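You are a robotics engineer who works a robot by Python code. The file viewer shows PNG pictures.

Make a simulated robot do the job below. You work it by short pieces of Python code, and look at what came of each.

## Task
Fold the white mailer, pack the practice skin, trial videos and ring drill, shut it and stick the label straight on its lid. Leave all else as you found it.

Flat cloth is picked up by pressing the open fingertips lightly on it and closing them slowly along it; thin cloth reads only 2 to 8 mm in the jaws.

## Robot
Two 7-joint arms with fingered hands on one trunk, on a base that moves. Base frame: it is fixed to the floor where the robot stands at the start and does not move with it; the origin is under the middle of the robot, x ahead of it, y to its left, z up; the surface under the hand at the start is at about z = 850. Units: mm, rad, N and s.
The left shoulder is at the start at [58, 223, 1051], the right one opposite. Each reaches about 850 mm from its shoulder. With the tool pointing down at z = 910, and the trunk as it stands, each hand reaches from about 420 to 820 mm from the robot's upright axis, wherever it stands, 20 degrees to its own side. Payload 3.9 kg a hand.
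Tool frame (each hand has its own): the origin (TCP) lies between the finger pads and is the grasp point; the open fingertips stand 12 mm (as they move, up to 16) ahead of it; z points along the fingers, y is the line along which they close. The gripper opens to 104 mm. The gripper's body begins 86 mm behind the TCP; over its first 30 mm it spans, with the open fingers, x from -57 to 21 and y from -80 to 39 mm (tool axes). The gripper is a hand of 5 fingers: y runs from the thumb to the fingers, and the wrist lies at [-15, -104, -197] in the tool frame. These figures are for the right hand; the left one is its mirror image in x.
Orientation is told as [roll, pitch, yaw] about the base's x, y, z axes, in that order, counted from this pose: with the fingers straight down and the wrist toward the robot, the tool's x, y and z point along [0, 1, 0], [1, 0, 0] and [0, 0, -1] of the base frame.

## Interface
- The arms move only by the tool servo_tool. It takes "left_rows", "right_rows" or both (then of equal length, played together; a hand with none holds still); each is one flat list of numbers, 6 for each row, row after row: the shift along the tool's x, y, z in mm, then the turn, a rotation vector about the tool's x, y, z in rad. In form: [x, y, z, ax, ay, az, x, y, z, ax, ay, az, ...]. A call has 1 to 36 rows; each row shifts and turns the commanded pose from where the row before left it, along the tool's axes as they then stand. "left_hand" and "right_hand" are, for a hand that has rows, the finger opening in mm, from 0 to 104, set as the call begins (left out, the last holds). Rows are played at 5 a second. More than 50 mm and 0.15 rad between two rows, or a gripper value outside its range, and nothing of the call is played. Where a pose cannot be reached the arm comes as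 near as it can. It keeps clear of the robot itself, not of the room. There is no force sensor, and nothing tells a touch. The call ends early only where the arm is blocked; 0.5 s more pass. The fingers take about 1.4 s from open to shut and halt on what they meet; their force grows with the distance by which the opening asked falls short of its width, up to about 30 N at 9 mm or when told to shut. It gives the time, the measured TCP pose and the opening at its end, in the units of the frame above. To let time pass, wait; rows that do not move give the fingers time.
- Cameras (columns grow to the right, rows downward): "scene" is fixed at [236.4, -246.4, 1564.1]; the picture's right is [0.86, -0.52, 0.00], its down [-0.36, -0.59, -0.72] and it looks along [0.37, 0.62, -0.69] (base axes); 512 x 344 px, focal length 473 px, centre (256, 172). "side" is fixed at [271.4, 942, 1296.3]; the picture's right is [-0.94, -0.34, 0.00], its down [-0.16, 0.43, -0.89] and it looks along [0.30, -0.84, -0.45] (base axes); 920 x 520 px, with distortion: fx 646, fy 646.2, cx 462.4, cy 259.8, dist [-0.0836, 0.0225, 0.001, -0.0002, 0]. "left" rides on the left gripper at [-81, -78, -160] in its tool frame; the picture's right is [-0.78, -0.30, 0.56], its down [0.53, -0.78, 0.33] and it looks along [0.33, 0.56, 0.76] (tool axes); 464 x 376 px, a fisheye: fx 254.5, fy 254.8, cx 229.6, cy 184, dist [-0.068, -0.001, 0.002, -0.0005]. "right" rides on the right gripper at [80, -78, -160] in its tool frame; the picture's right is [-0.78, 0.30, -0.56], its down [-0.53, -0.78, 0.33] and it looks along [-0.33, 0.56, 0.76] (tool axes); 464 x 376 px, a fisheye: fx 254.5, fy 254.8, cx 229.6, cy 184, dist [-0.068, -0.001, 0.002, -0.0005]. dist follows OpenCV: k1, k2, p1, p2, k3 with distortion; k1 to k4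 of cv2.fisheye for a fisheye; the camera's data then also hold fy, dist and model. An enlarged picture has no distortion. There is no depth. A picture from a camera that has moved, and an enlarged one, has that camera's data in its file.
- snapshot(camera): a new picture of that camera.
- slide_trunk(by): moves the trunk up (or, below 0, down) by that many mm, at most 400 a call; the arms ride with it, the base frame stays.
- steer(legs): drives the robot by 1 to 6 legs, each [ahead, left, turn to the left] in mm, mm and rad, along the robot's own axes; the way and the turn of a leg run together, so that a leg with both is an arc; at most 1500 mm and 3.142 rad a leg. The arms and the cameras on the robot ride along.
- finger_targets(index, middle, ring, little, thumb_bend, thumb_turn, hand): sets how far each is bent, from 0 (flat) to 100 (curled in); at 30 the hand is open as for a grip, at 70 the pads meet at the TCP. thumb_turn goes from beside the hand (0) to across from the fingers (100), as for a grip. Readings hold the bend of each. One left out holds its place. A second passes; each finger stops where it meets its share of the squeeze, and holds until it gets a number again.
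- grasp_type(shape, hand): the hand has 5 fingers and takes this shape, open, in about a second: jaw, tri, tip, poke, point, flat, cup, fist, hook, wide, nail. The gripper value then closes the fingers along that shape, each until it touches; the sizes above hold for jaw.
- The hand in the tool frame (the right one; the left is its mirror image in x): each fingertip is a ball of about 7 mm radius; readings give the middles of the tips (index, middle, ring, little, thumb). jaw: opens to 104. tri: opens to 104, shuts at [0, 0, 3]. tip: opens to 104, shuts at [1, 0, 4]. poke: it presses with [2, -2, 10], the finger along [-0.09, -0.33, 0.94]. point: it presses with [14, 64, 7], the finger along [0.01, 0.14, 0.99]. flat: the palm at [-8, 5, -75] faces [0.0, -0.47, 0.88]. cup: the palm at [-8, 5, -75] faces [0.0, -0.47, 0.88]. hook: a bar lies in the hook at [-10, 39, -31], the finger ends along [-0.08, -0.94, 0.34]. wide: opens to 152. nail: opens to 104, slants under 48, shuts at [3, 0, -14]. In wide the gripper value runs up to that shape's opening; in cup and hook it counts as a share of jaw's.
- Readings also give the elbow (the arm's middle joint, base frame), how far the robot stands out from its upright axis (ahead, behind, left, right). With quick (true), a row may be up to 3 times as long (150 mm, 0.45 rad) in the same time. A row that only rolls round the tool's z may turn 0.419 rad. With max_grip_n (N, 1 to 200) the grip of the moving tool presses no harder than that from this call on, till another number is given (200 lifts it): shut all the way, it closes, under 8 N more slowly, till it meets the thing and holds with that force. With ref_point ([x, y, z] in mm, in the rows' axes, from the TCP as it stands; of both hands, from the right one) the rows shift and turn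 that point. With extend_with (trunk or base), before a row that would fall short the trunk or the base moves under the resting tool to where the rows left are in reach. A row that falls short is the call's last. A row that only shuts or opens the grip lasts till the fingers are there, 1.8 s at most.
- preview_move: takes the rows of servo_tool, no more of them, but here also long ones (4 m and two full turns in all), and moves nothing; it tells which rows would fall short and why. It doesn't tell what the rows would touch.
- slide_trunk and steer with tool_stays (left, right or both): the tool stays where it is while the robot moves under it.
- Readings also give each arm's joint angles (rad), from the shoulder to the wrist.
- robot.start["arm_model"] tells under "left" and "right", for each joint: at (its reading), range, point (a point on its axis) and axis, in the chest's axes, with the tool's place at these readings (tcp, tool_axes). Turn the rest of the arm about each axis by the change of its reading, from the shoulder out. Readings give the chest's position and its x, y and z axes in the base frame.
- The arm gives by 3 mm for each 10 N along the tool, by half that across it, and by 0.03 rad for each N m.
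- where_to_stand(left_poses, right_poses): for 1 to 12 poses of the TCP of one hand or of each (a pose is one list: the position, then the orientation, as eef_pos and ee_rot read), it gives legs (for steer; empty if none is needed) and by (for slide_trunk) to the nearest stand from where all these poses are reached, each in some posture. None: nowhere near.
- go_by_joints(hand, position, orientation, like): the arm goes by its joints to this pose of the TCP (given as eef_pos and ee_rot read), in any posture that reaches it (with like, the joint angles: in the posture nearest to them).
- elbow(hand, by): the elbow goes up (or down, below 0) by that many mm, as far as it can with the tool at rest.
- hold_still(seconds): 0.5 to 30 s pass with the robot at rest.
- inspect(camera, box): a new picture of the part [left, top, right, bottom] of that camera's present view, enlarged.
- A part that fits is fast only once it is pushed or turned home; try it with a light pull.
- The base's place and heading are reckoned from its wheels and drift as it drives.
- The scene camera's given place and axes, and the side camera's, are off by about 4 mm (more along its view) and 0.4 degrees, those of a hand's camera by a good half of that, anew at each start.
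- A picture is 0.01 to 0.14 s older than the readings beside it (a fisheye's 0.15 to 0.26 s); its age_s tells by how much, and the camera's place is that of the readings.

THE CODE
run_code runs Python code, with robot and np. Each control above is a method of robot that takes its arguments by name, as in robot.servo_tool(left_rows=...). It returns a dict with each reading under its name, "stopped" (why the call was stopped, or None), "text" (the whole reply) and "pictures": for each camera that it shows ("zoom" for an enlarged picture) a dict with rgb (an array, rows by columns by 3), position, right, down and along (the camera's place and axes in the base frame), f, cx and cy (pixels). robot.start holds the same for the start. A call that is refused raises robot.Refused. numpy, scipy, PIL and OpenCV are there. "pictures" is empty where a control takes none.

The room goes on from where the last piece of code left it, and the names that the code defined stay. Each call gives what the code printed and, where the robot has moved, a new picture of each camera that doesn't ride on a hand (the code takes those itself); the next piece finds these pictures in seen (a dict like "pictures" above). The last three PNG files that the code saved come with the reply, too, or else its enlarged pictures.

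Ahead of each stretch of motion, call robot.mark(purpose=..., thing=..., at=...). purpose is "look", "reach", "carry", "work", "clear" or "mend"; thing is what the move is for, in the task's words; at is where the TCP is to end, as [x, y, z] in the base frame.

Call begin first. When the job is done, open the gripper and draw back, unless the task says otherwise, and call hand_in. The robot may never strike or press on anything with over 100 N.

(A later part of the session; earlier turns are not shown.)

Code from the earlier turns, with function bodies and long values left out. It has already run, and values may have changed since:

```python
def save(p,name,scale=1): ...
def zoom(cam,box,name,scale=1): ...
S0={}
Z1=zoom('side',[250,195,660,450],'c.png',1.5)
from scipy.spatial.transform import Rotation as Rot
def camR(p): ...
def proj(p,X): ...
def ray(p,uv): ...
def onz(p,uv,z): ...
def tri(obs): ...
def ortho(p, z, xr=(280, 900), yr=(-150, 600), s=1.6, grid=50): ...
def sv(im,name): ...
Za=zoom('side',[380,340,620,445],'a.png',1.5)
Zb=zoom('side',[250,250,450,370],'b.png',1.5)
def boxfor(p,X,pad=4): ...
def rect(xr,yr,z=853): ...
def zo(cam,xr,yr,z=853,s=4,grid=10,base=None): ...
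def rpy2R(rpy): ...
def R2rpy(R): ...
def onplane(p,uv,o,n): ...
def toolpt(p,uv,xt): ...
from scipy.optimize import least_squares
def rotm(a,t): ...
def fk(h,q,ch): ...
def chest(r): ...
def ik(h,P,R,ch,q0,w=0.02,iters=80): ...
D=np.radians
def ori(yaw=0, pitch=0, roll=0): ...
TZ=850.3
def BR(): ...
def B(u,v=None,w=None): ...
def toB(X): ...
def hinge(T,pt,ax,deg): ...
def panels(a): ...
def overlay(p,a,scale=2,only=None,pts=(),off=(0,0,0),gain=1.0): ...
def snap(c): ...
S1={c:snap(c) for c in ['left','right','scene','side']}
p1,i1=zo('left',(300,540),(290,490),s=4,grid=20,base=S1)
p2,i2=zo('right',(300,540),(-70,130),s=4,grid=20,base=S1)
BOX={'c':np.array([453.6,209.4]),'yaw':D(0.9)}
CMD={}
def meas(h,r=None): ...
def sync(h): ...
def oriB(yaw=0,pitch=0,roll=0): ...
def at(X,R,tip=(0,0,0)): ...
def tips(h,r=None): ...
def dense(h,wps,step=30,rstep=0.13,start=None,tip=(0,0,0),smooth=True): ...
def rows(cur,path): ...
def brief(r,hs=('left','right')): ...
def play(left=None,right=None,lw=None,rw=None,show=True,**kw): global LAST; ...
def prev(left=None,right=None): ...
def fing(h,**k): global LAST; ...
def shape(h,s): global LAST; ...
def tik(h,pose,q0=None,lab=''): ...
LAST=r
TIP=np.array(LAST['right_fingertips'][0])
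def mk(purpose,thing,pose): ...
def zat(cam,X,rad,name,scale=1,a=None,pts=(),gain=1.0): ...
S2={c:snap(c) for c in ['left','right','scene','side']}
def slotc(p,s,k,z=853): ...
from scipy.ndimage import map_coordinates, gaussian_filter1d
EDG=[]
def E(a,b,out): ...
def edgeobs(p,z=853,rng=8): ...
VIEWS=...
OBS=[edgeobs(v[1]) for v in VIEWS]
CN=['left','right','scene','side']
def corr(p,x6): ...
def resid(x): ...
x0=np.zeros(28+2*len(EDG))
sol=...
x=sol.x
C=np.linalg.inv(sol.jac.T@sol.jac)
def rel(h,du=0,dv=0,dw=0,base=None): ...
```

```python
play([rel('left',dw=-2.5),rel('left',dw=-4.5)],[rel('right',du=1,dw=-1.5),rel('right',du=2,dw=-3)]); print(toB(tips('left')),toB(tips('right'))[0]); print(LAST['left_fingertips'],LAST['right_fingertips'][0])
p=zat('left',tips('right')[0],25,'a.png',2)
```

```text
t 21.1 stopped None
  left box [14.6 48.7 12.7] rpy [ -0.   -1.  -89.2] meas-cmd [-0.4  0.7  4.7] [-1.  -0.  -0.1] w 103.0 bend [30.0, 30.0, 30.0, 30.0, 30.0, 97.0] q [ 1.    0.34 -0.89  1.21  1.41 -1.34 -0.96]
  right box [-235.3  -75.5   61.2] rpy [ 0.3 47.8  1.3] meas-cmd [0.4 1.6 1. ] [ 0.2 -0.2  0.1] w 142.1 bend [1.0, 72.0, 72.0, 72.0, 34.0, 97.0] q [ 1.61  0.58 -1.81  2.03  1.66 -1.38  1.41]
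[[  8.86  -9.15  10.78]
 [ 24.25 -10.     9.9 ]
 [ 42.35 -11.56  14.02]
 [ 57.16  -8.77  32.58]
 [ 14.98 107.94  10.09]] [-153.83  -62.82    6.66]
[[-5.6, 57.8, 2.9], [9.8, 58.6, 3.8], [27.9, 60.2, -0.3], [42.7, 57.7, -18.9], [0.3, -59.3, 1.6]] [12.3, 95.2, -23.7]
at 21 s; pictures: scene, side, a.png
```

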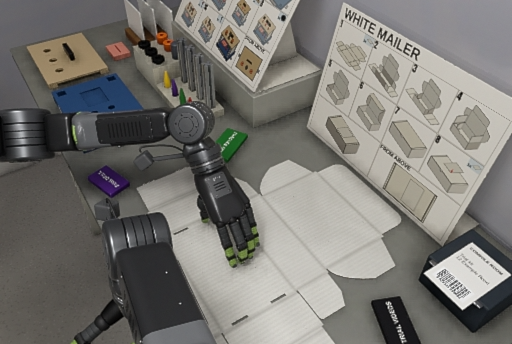

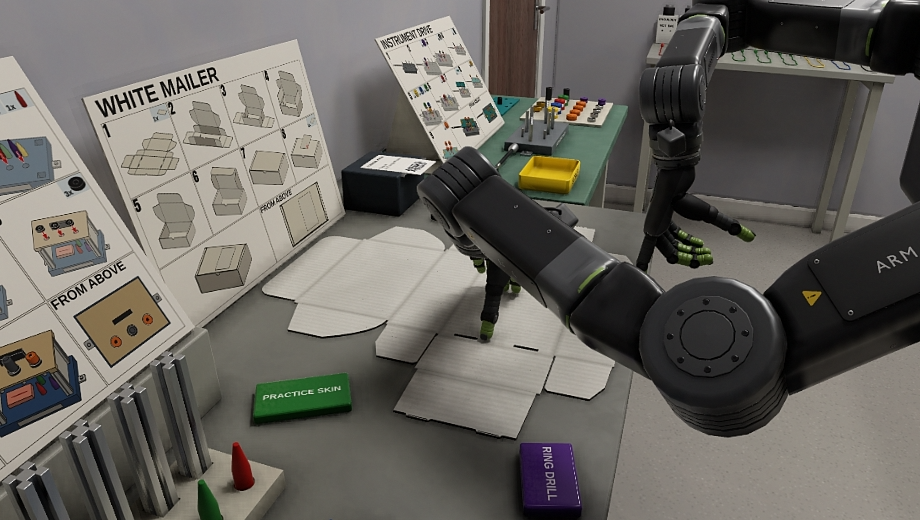

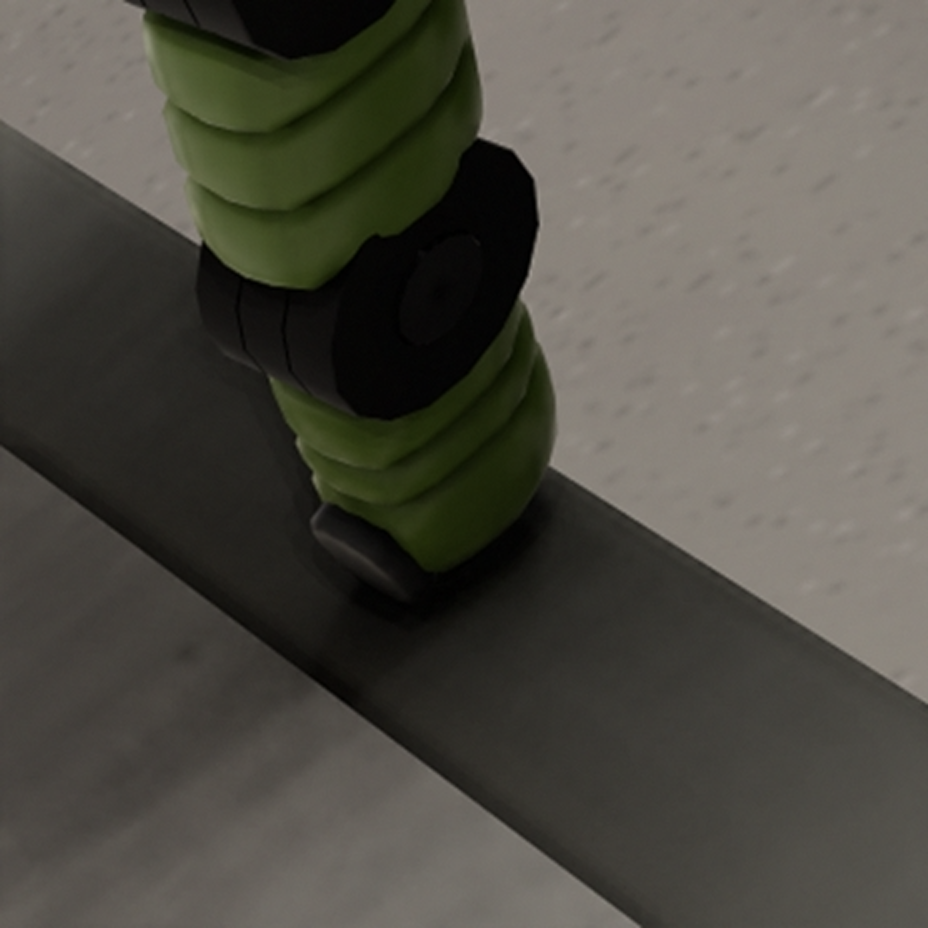

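```python
def ctip(h,tip): return toB(CMD[h][0]+CMD[h][1]@np.array(tip))
print(ctip('right',TIP))
RF=oriB(0,-48)
pr=dense('right',[at(B(-144,-65,6.0),RF,TIP)],step=3,tip=TIP)
mk('work','white mailer, front wall',pr[-1])
play(None,pr); print(toB(tips('right'))[0],LAST['right_fingertips'][0]); brief(LAST,['left'])
p=zat('left',tips('right')[0],25,'a.png',2,gain=1.6)
```

```text
[-153.   -65.     5.5]
t 22.5 stopped None
  right box [-228.2  -77.2   61.4] rpy [ 0.1 48.4  0.9] meas-cmd [-1.5 -0.1  0.7] [ 0.   0.4 -0.1] w 145.1 bend [0.0, 72.0, 72.0, 72.0, 34.0, 97.0] q [ 1.61  0.57 -1.81  2.    1.68 -1.39  1.38]
[-143.81  -65.31    5.3 ] [12.0, 98.0, -25.9]
t 22.5 stopped None
  left box [15.1 48.5 12.9] rpy [  0.1  -1.1 -89.1] meas-cmd [0.1 0.5 4.9] [-1.1 -0.1  0. ] w 103.9 bend [30.0, 29.0, 30.0, 30.0, 30.0, 97.0] q [ 1.    0.34 -0.89  1.21  1.41 -1.34 -0.96]
at 22 s; pictures: scene, side, a.png
```

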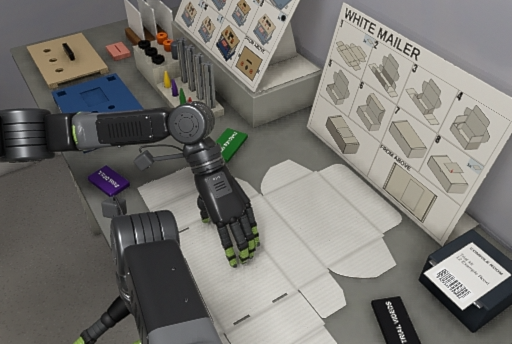

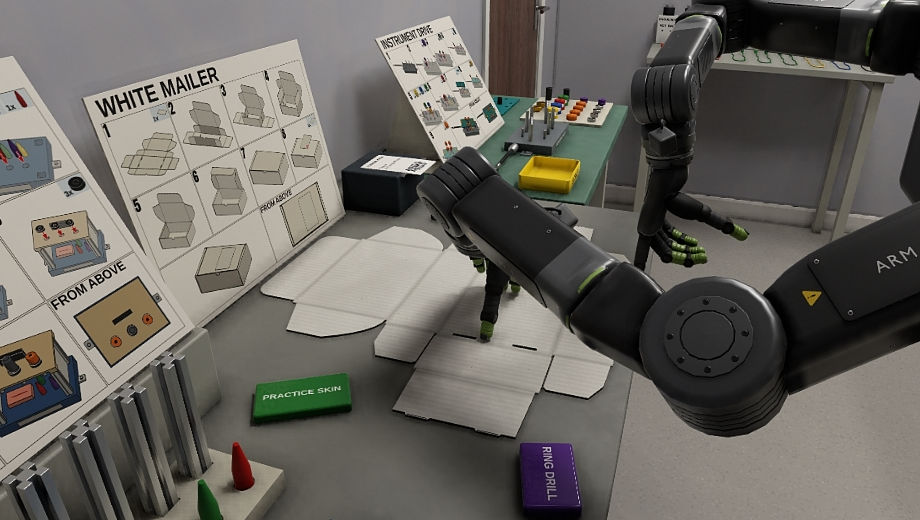

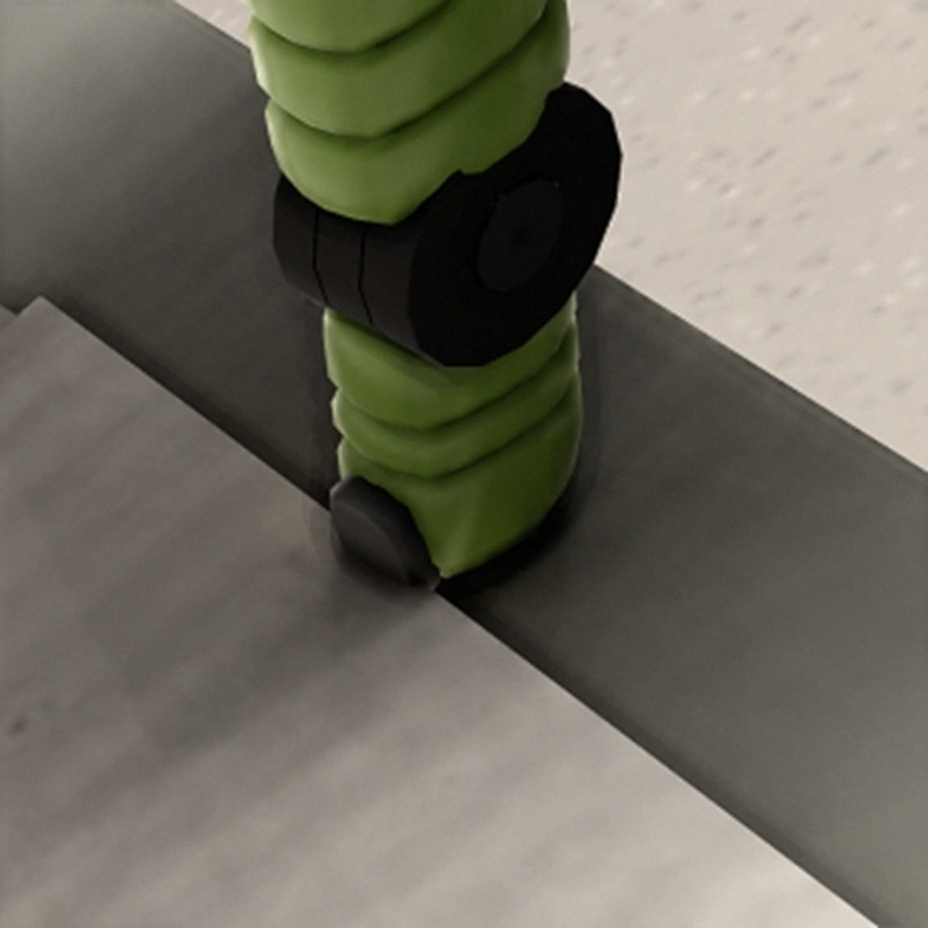

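```python
def arcF(th,R0_=72.5): return np.array([R0_*(1-np.cos(D(th))),0,R0_*np.sin(D(th))])
c0=np.array([-144,-65,6.0])
pr=[at(B(c0+arcF(t)),RF,TIP) for t in (2,5,9,14)]
mk('work','white mailer, front wall',pr[-1])
play(None,pr); print(toB(tips('right'))[0],LAST['right_fingertips'][0]); brief(LAST,['left'])
p=zat('left',tips('right')[0],25,'a.png',2,gain=1.3)
sv(overlay(snap('left'),{},2),'c.png')
```

```text
t 23.8 stopped None
  right box [-224.7  -77.7   78.3] rpy [ 0.1 48.2  1.1] meas-cmd [-0.2 -0.6  0.1] [0.1 0.2 0.1] w 144.7 bend [0.0, 72.0, 72.0, 72.0, 34.0, 97.0] q [ 1.64  0.58 -1.78  2.    1.71 -1.42  1.38]
[-141.35  -65.15   22.26] [12.3, 97.4, -24.8]
t 23.8 stopped None
  left box [14.7 46.7 13.8] rpy [  0.1  -0.9 -89. ] meas-cmd [-0.3 -1.3  5.8] [-0.9 -0.1  0.1] w 103.9 bend [30.0, 29.0, 30.0, 30.0, 30.0, 97.0] q [ 1.    0.34 -0.89  1.21  1.41 -1.33 -0.95]
at 24 s; pictures: scene, side, a.png, c.png
```

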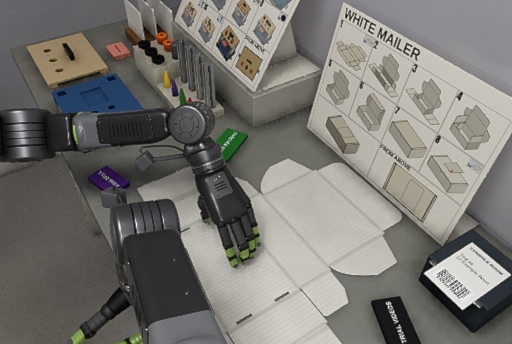

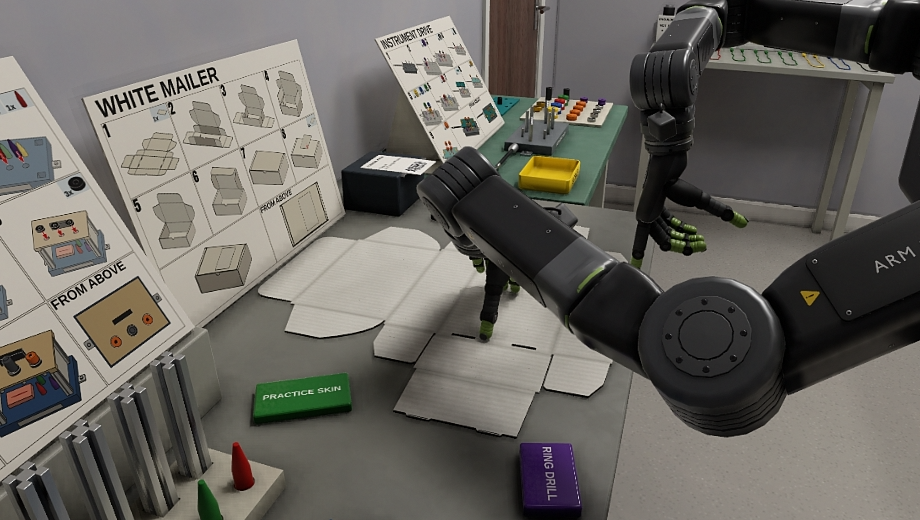

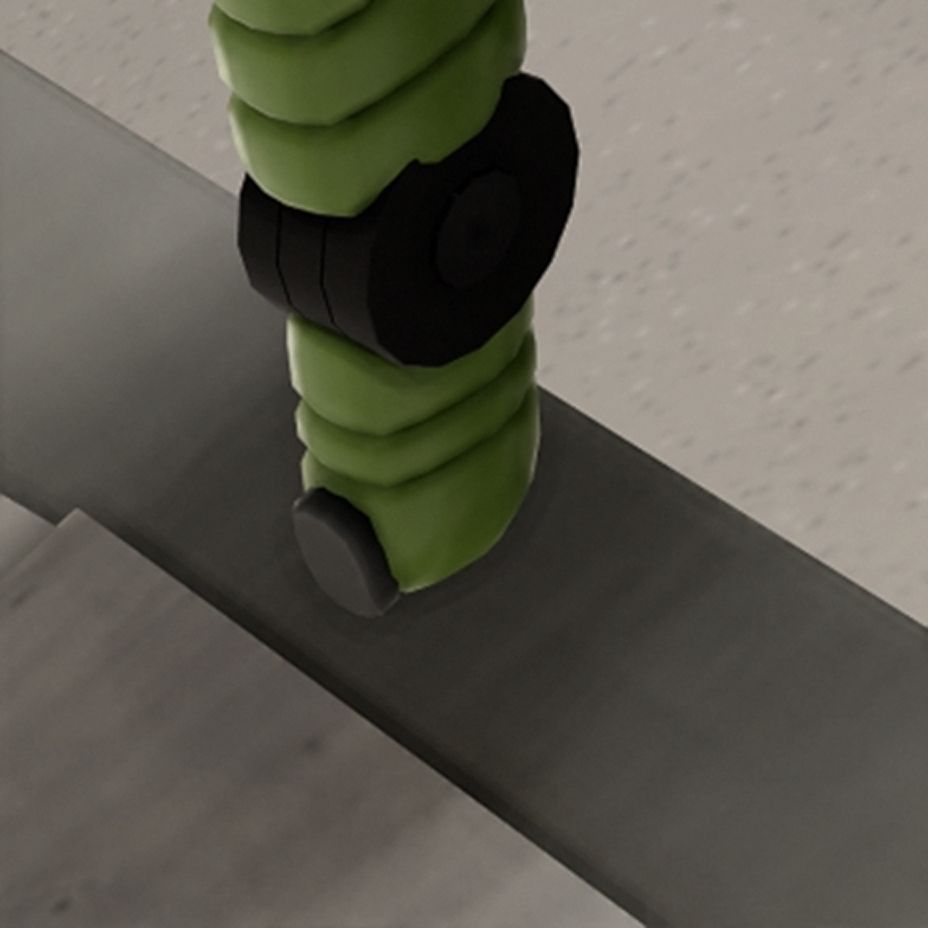

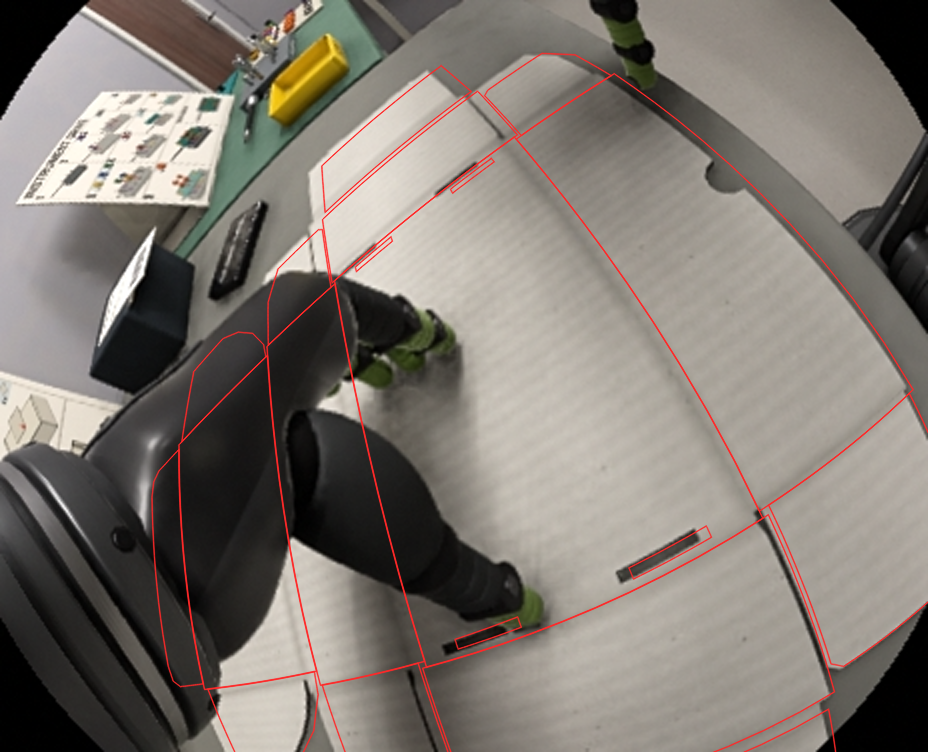

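```python
def resid2(x): return np.r_[resid(x),(x[0]-853)/0.3]
sol=least_squares(resid2,x0,x_scale=np.r_[1,1,1,.003,np.tile([1,1,1,.003,.003,.003],4),np.tile([1,.01],len(EDG))],max_nfev=25)
x=sol.x; print('z',x[0],'odo',x[1:4],sol.cost)
CAL={c:x[4+6*i:10+6*i] for i,c in enumerate(CN)}
for c in CN: print(c,CAL[c][:3],np.degrees(CAL[c][3:]))
for (a,b,o),l in zip(EDG,x[28:].reshape(-1,2)): print(((a+b)/2).round(0),o,l[0].round(1),end=' | ')
S3={c:snap(c) for c in CN}
sv(ortho(S3['scene'],853,(280,860),(-60,500),2,20),'a.png')
zoom('side',[250,220,420,345],'b.png',1.3)
zoom('side',[500,280,680,420],'c.png',1.3)
```

```text
z 853.2680430234274 odo [-1.21 -0.26 -0.  ] 137.52778036744377
left [0.25 1.59 4.49] [ 0.01  0.18 -0.39]
right [-2.22 -2.82  0.95] [ 0.26 -0.11 -0.36]
scene [0.28 0.59 9.07] [ 0.16  0.08 -0.3 ]
side [1.64 2.52 0.98] [ 0.06  0.   -0.08]
[-144.  -62.] [-1.  0.] -2.6 | [-144.   62.] [-1.  0.] -1.9 | [349.   0.] [1. 0.] -2.7 | [102. 181.] [0. 1.] 1.4 | [140. 134.] [1. 0.] -2.3 | [133. 168.] [0.89 0.46] -1.5 | [ 68. 230.] [1. 0.] -2.1 | [ 38. 108.] [0. 1.] 1.7 | [ 38. 112.] [ 0. -1.] -1.8 | [-102.  181.] [0. 1.] 0.2 | [-140.  134.] [-1.  0.] -1.5 | [-133.  168.] [-0.89  0.46] -1.1 | [-68. 230.] [-1.  0.] -0.3 | [-38. 108.] [0. 1.] 1.3 | [-38. 112.] [ 0. -1.] -1.4 | [  0. 265.] [0. 1.] -0.6 | [230. 168.] [0. 1.] 2.3 | [266. 136.] [0.95 0.32] -1.9 | [307. 100.] [0. 1.] 3.6 | [ 102. -181.] [ 0. -1.] -4.5 | [ 140. -134.] [1. 0.] -0.8 | [ 133. -168.] [ 0.89 -0.46] -2.4 | [  68. -230.] [1. 0.] 0.7 | [  38. -108.] [ 0. -1.] -3.4 | [  38. -112.] [0. 1.] 3.5 | [-102. -181.] [ 0. -1.] -2.9 | [-140. -134.] [-1.  0.] -3.2 | [-133. -168.] [-0.89 -0.46] -4.1 | [ -68. -230.] [-1.  0.] -3.4 | [ -38. -108.] [ 0. -1.] -2.9 | [ -38. -112.] [0. 1.] 3.0 | [   0. -265.] [ 0. -1.] -4.9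 | [ 230. -168.] [ 0. -1.] -5.3 | [ 266. -136.] [ 0.95 -0.32] -3.0 | [ 307. -100.] [ 0. -1.] -5.2 |
at 24 s; pictures: a.png, b.png, c.png
```

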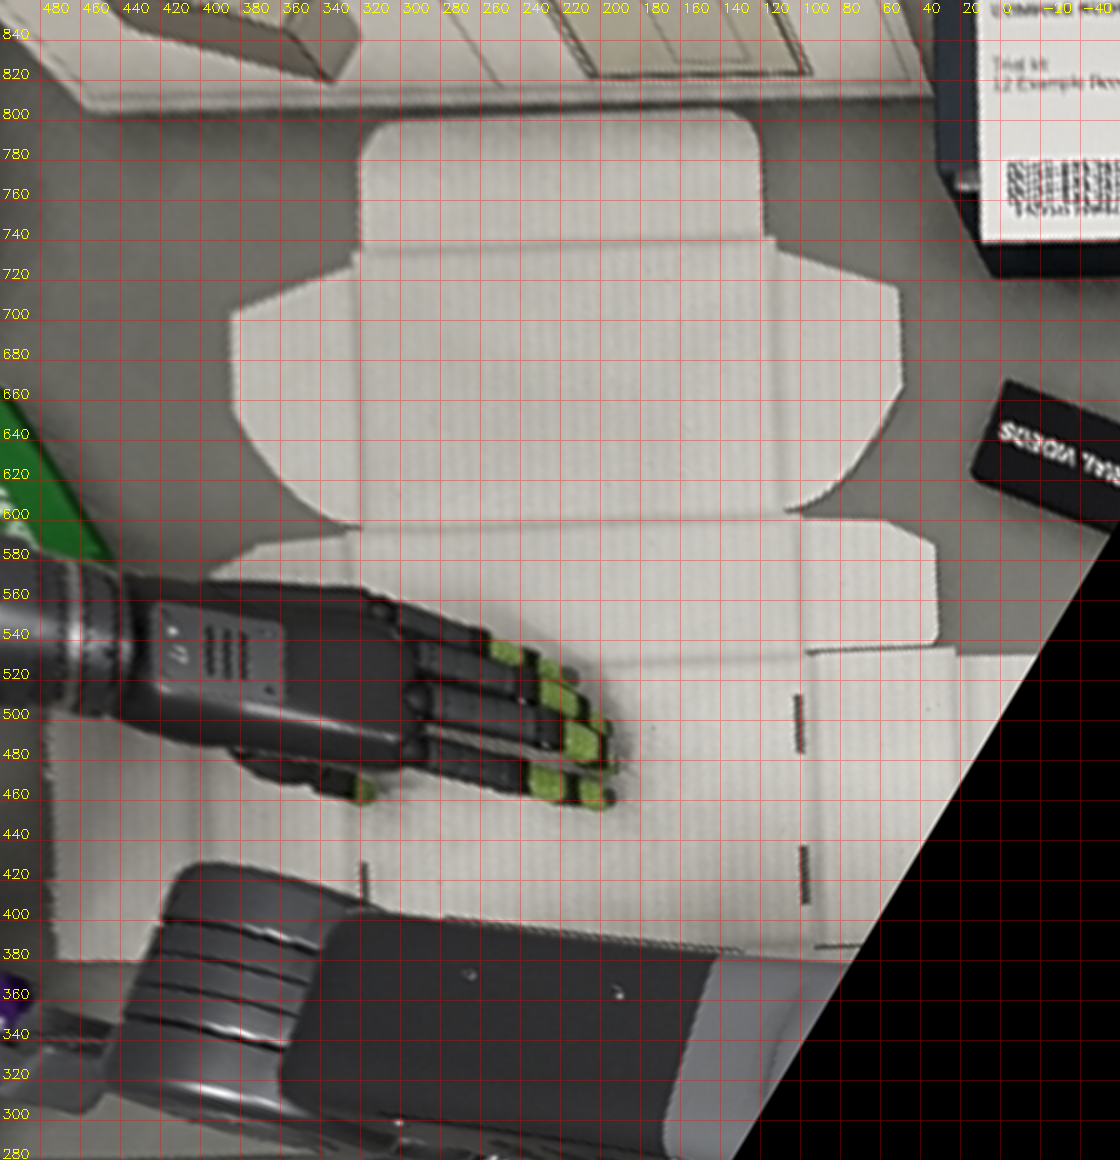

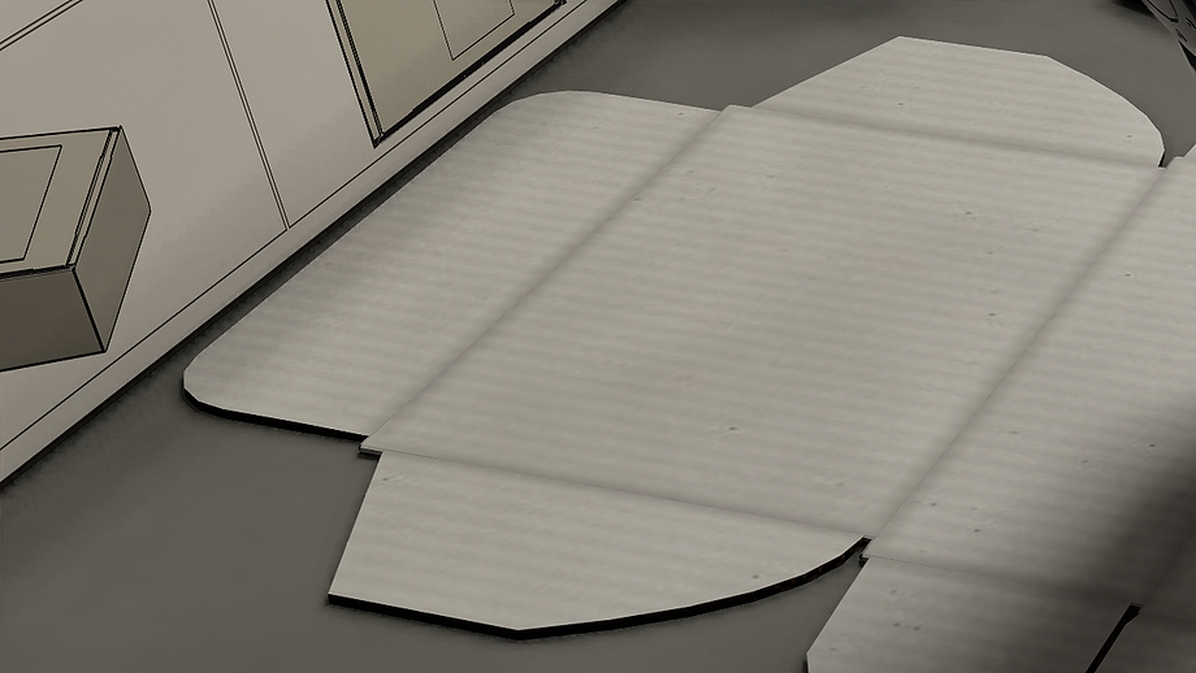

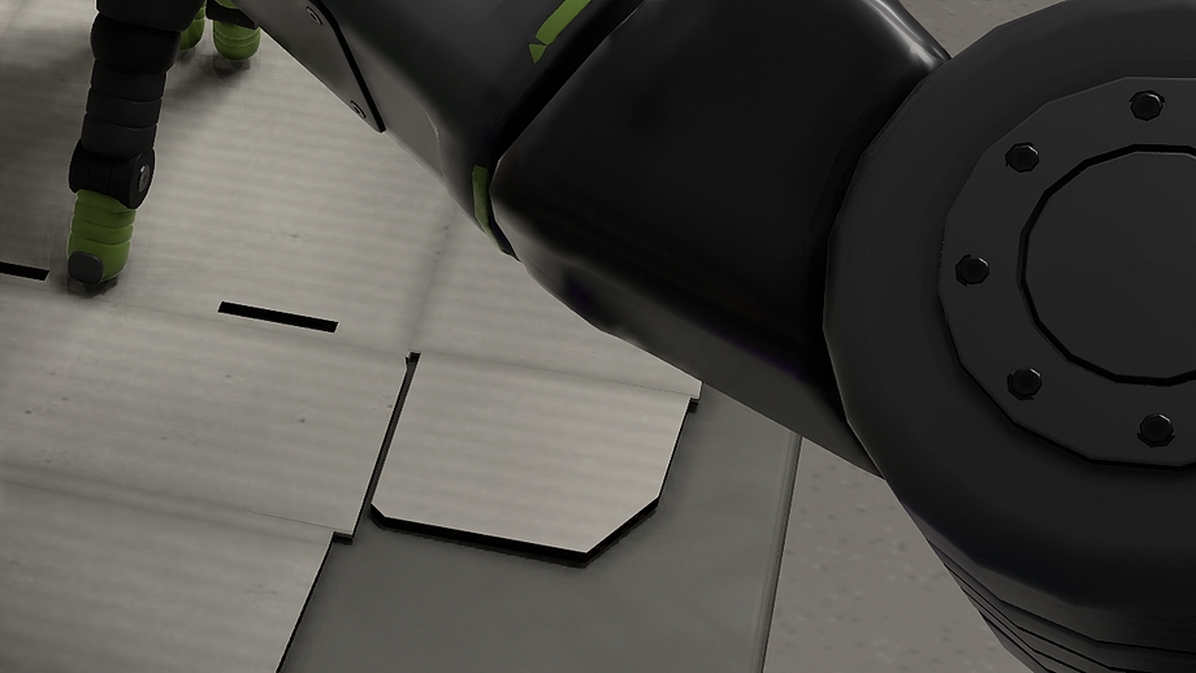

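```python
TIP=np.array(LAST['right_fingertips'][0])
P,R=CMD['left']
tl=(P+BR()@np.array([-45,-10,0.5]),rotm([0,0,1],D(-1.5))@R)
pl=[CMD['left']]+dense('left',[tl],step=7)
pr=dense('right',[at(B(-175,-60,28),oriB(0,-40),TIP),at(B(-200,-50,12),oriB(0,-30),TIP)],step=12,tip=TIP)
tik('right',at(B(-196,-50,-14),oriB(0,-30),TIP)); print(len(pl),len(pr)); prev(pl,pr)
mk('work','white mailer',pl[-1])
play(pl,pr); print(toB(tips('right'))[0],LAST['right_fingertips'][0])
S4={c:snap(c) for c in CN}
sv(ortho(S4['left'],853,(240,600),(-80,420),2.4,20),'b.png')
```

```text
right ok 0.14 [ 1.44  0.52 -1.84  2.37  1.1  -1.47  1.89] el [ 247. -161. 1135.] wr [ 170.  128. 1087.]
8 8
every row is in reach
left fingertips at the last pose, as now bent (base frame): [[415.0, 189.0, 858.0], [432.0, 187.0, 858.0], [449.0, 186.0, 861.0], [464.0, 189.0, 880.0], [422.0, 307.0, 859.0]]
right fingertips at the last pose, as now bent (base frame): [[254.0, 156.0, 863.0], [161.0, 131.0, 888.0], [163.0, 116.0, 891.0], [170.0, 102.0, 899.0], [106.0, 142.0, 917.0]]
t 26.0 stopped None
  left box [-30.3  38.5  14.3] rpy [  0.5  -0.7 -90.1] meas-cmd [-0.3  0.5  5.8] [-0.7 -0.5  0.5] w 103.9 bend [30.0, 30.0, 30.0, 30.0, 30.0, 97.0] q [ 0.93  0.4  -0.9   1.44  1.37 -1.33 -0.83]
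  right box [-296.7  -62.    40.8] rpy [ 0.1 30.2  0.9] meas-cmd [0.  0.3 1.6] [ 0.1  0.2 -0. ] w 143.5 bend [0.0, 72.0, 72.0, 72.0, 34.0, 97.0] q [ 1.61  0.5  -1.91  2.42  1.21 -1.39  1.95]
[-200.27  -50.07   14.67] [12.0, 96.5, -25.9]
at 26 s; pictures: scene, side, b.png
```

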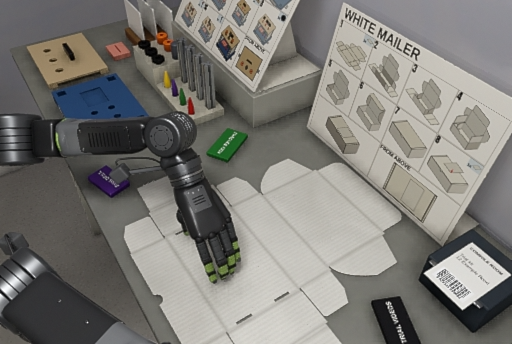

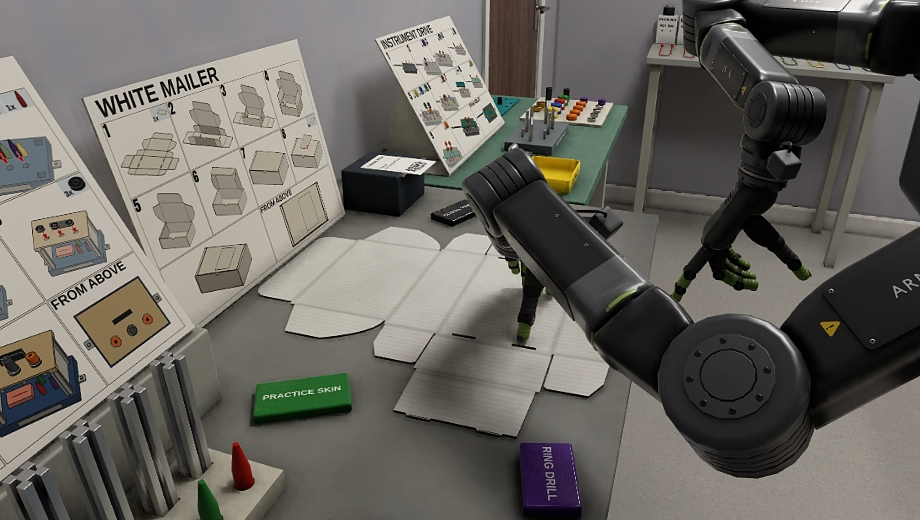

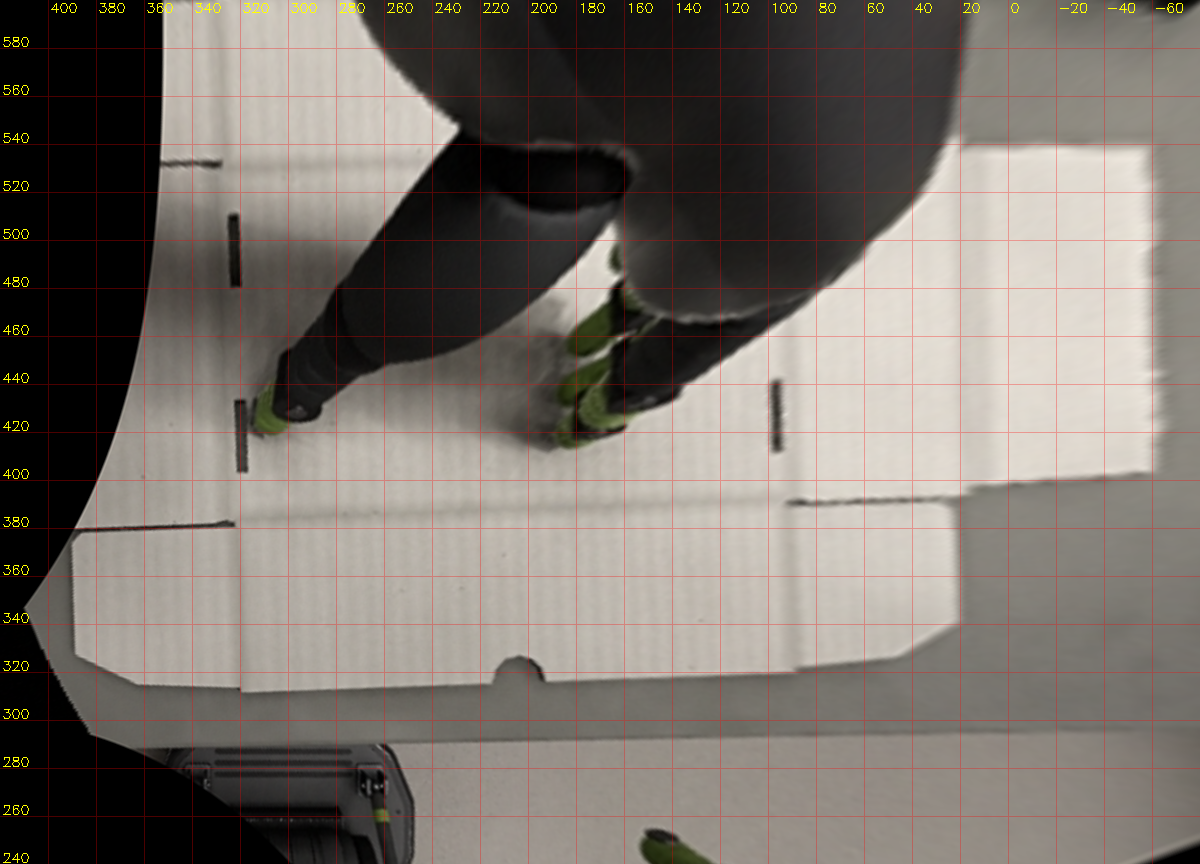

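```python
print(LAST['text']); print(toB(tips('left')))
r=robot.preview_move(left_rows=[0,0,0,0,0,0]); print(r['text'])
zat('side',tips('left')[4]+[0,-40,0],45,'a.png',1.3)
zat('scene',tips('left')[1],35,'b.png',2)
```

```text
t: 26.0
left_eef_pos: [422.7, 247.4, 864.6]
left_ee_rot: [0.009, -0.012, -1.573]
left_width: 103.9
left_shape: jaw
left_bend: [30.0, 30.0, 30.0, 30.0, 30.0, 97.0]
left_fingertips: [[-5.6, 57.8, 2.9], [10.5, 59.7, 4.7], [27.9, 60.2, -0.3], [42.7, 57.7, -18.9], [-0.6, -60.0, 2.9]]
left_joint angles: [0.927, 0.4, -0.902, 1.44, 1.374, -1.328, -0.833]
left_elbow: [209.3, 545.0, 1007.2]
right_eef_pos: [157.9, 142.7, 891.1]
right_ee_rot: [0.002, 0.527, 0.016]
right_width: 143.5
right_shape: fingers
right_bend: [0.0, 72.0, 72.0, 72.0, 34.0, 97.0]
right_fingertips: [[12.0, 96.5, -25.9], [-10.7, 3.1, 0.4], [-26.5, 3.2, -3.8], [-41.0, 5.4, -14.5], [0.4, -58.7, 1.8]]
right_joint angles: [1.611, 0.496, -1.906, 2.416, 1.213, -1.388, 1.953]
right_elbow: [257.1, -152.6, 1185.9]
left joints allow a turn about the tool's z of: [2.269, -2.269]
right joints allow a turn about the tool's z of: [2.094, -4.538]
trunk travel left (down, up): [-305.0, 86.0]
robot x, y, heading: [-57.5, 210.3, -0.004]
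stands out: [549.0, 364.0, 416.0, 433.0]
chest position: [-80.8, 209.9, 1188.9]
chest axes: [[0.9996, -0.0014, -0.0298], [0.0014, 1.0, -0.0002], [0.0298, 0.0002, 0.9996]]
[[-36.91 -19.24  12.04]
 [-20.83 -21.45  10.41]
 [ -3.49 -22.2   15.57]
 [ 11.19 -19.74  34.27]
 [-29.8   98.44  10.67]]
every row is in reach
left fingertips at the last pose, as now bent (base frame): [[415.0, 189.0, 858.0], [431.0, 188.0, 857.0], [449.0, 186.0, 861.0], [464.0, 189.0, 880.0], [422.0, 307.0, 859.0]]
at 26 s; pictures: scene, side, a.png, b.png
```

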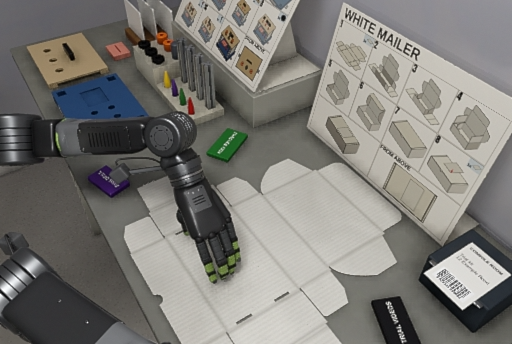

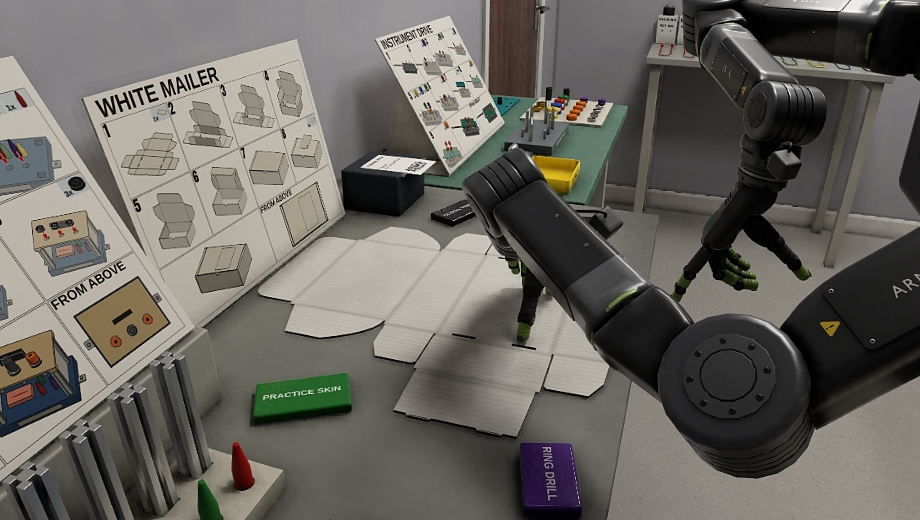

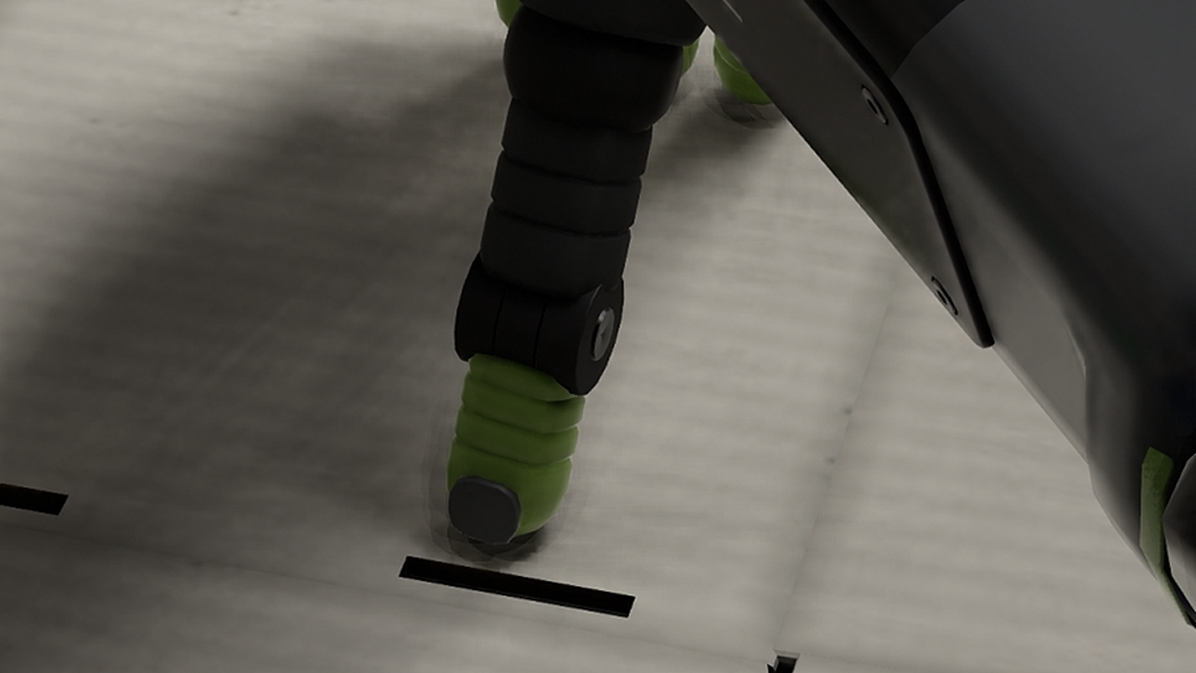

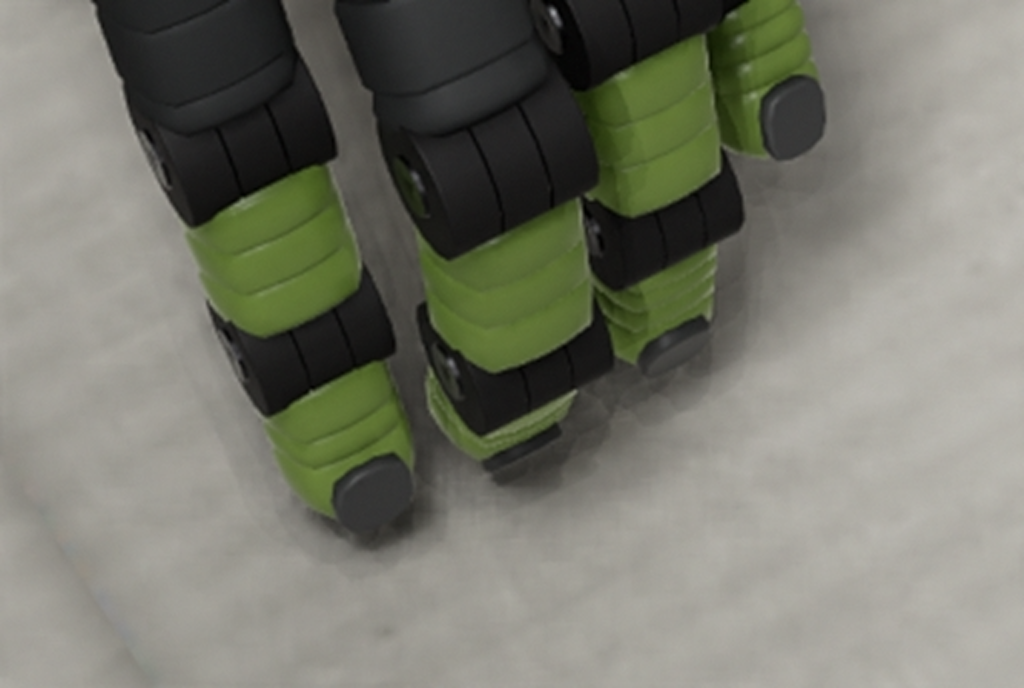

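```python
LN=x[28:].reshape(-1,2)
# express the fitted lines as a symmetric model: uniform scale, centre shift
SC=0.992
_pan=panels
def panels(a): return {k:v*SC for k,v in _pan(a).items()}
EDG0=list(EDG); EDG[:]=[(a*SC,b*SC,o) for a,b,o in EDG0]
_snap=snap
def snap(c): return corr(robot.snapshot(camera=c)['pictures'][c],CAL[c])
def zat(cam,X,rad,name,scale=1,a=None,pts=(),gain=1.0,only=None):
    p0=snap(cam); X=np.array(X,float)
    b=boxfor(p0,[X+s*rad*np.array(p0[k]) for s in (-1,1) for k in ('right','down')],pad=0)
    z=robot.inspect(camera=cam,box=b)['pictures']['zoom']
    raw=robot.snapshot(camera=cam)['pictures'][cam]
    Rc=camR(p0).T@camR(raw); p=dict(z); p['position']=p0['position']
    for k in ('right','down','along'): p[k]=Rc@np.array(z[k])
    if name: sv(overlay(p,a,scale,pts=pts,gain=gain,only=only),name)
    return p
def fitflat(ps,use=lambda a,b:True,its=2):
    for it in range(its):
        D_=[]
        for p in ps:
            ob=[o for o in edgeobs(p) if use(EDG[o[0]][0],EDG[o[0]][1])]
            if ob: D_+=list(zip([o[0] for o in ob],toB(onz(p,np.array([o[1] for o in ob]),853))[:,:2]))
        def f(t):
            out=[]
            for ei,xx in D_:
                a,b,o=EDG[ei]; d=(b-a)/np.linalg.norm(b-a); n=np.array([-d[1],d[0]]); y=xx-t[:2]; y=y-t[2]*np.array([-y[1],y[0]]); out.append((y-a)@n)
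            return np.array(out)
        s=least_squares(f,[0,0,0],loss='cauchy',f_scale=1.0,x_scale=[1,1,.005])
        BOX['c']=B(s.x[0],s.x[1],0)[:2]; BOX['yaw']+=s.x[2]
    print('box',BOX['c'],np.degrees(BOX['yaw']).round(2),'n',len(D_),'med',np.median(np.abs(s.fun)).round(2))
BOX={'c':np.array([459.,211.]),'yaw':D(1.9)}
S4={c:snap(c) for c in CN}
for cs in (['left'],['scene'],['side'],['left','scene','side']): fitflat([S4[c] for c in cs])
sv(overlay(S4['left'],{},2.5),'a.png'); sv(overlay(S4['scene'],{},2.5),'b.png')
print(toB(tips('left')),toB(tips('right'))[0])
```

```text
box [460.55 211.83] 2.27 n 81 med 0.28
box [460.01 211.42] 2.28 n 144 med 0.23
box [459.96 210.44] 2.35 n 119 med 0.45
box [460.21 211.29] 2.26 n 345 med 0.47
[[-44.04 -19.99  12.04]
 [-28.01 -22.58  10.41]
 [-10.69 -23.74  15.57]
 [  4.04 -21.63  34.27]
 [-34.14  97.49  10.67]] [-208.08  -46.95   14.67]
at 26 s; pictures: a.png, b.png
```

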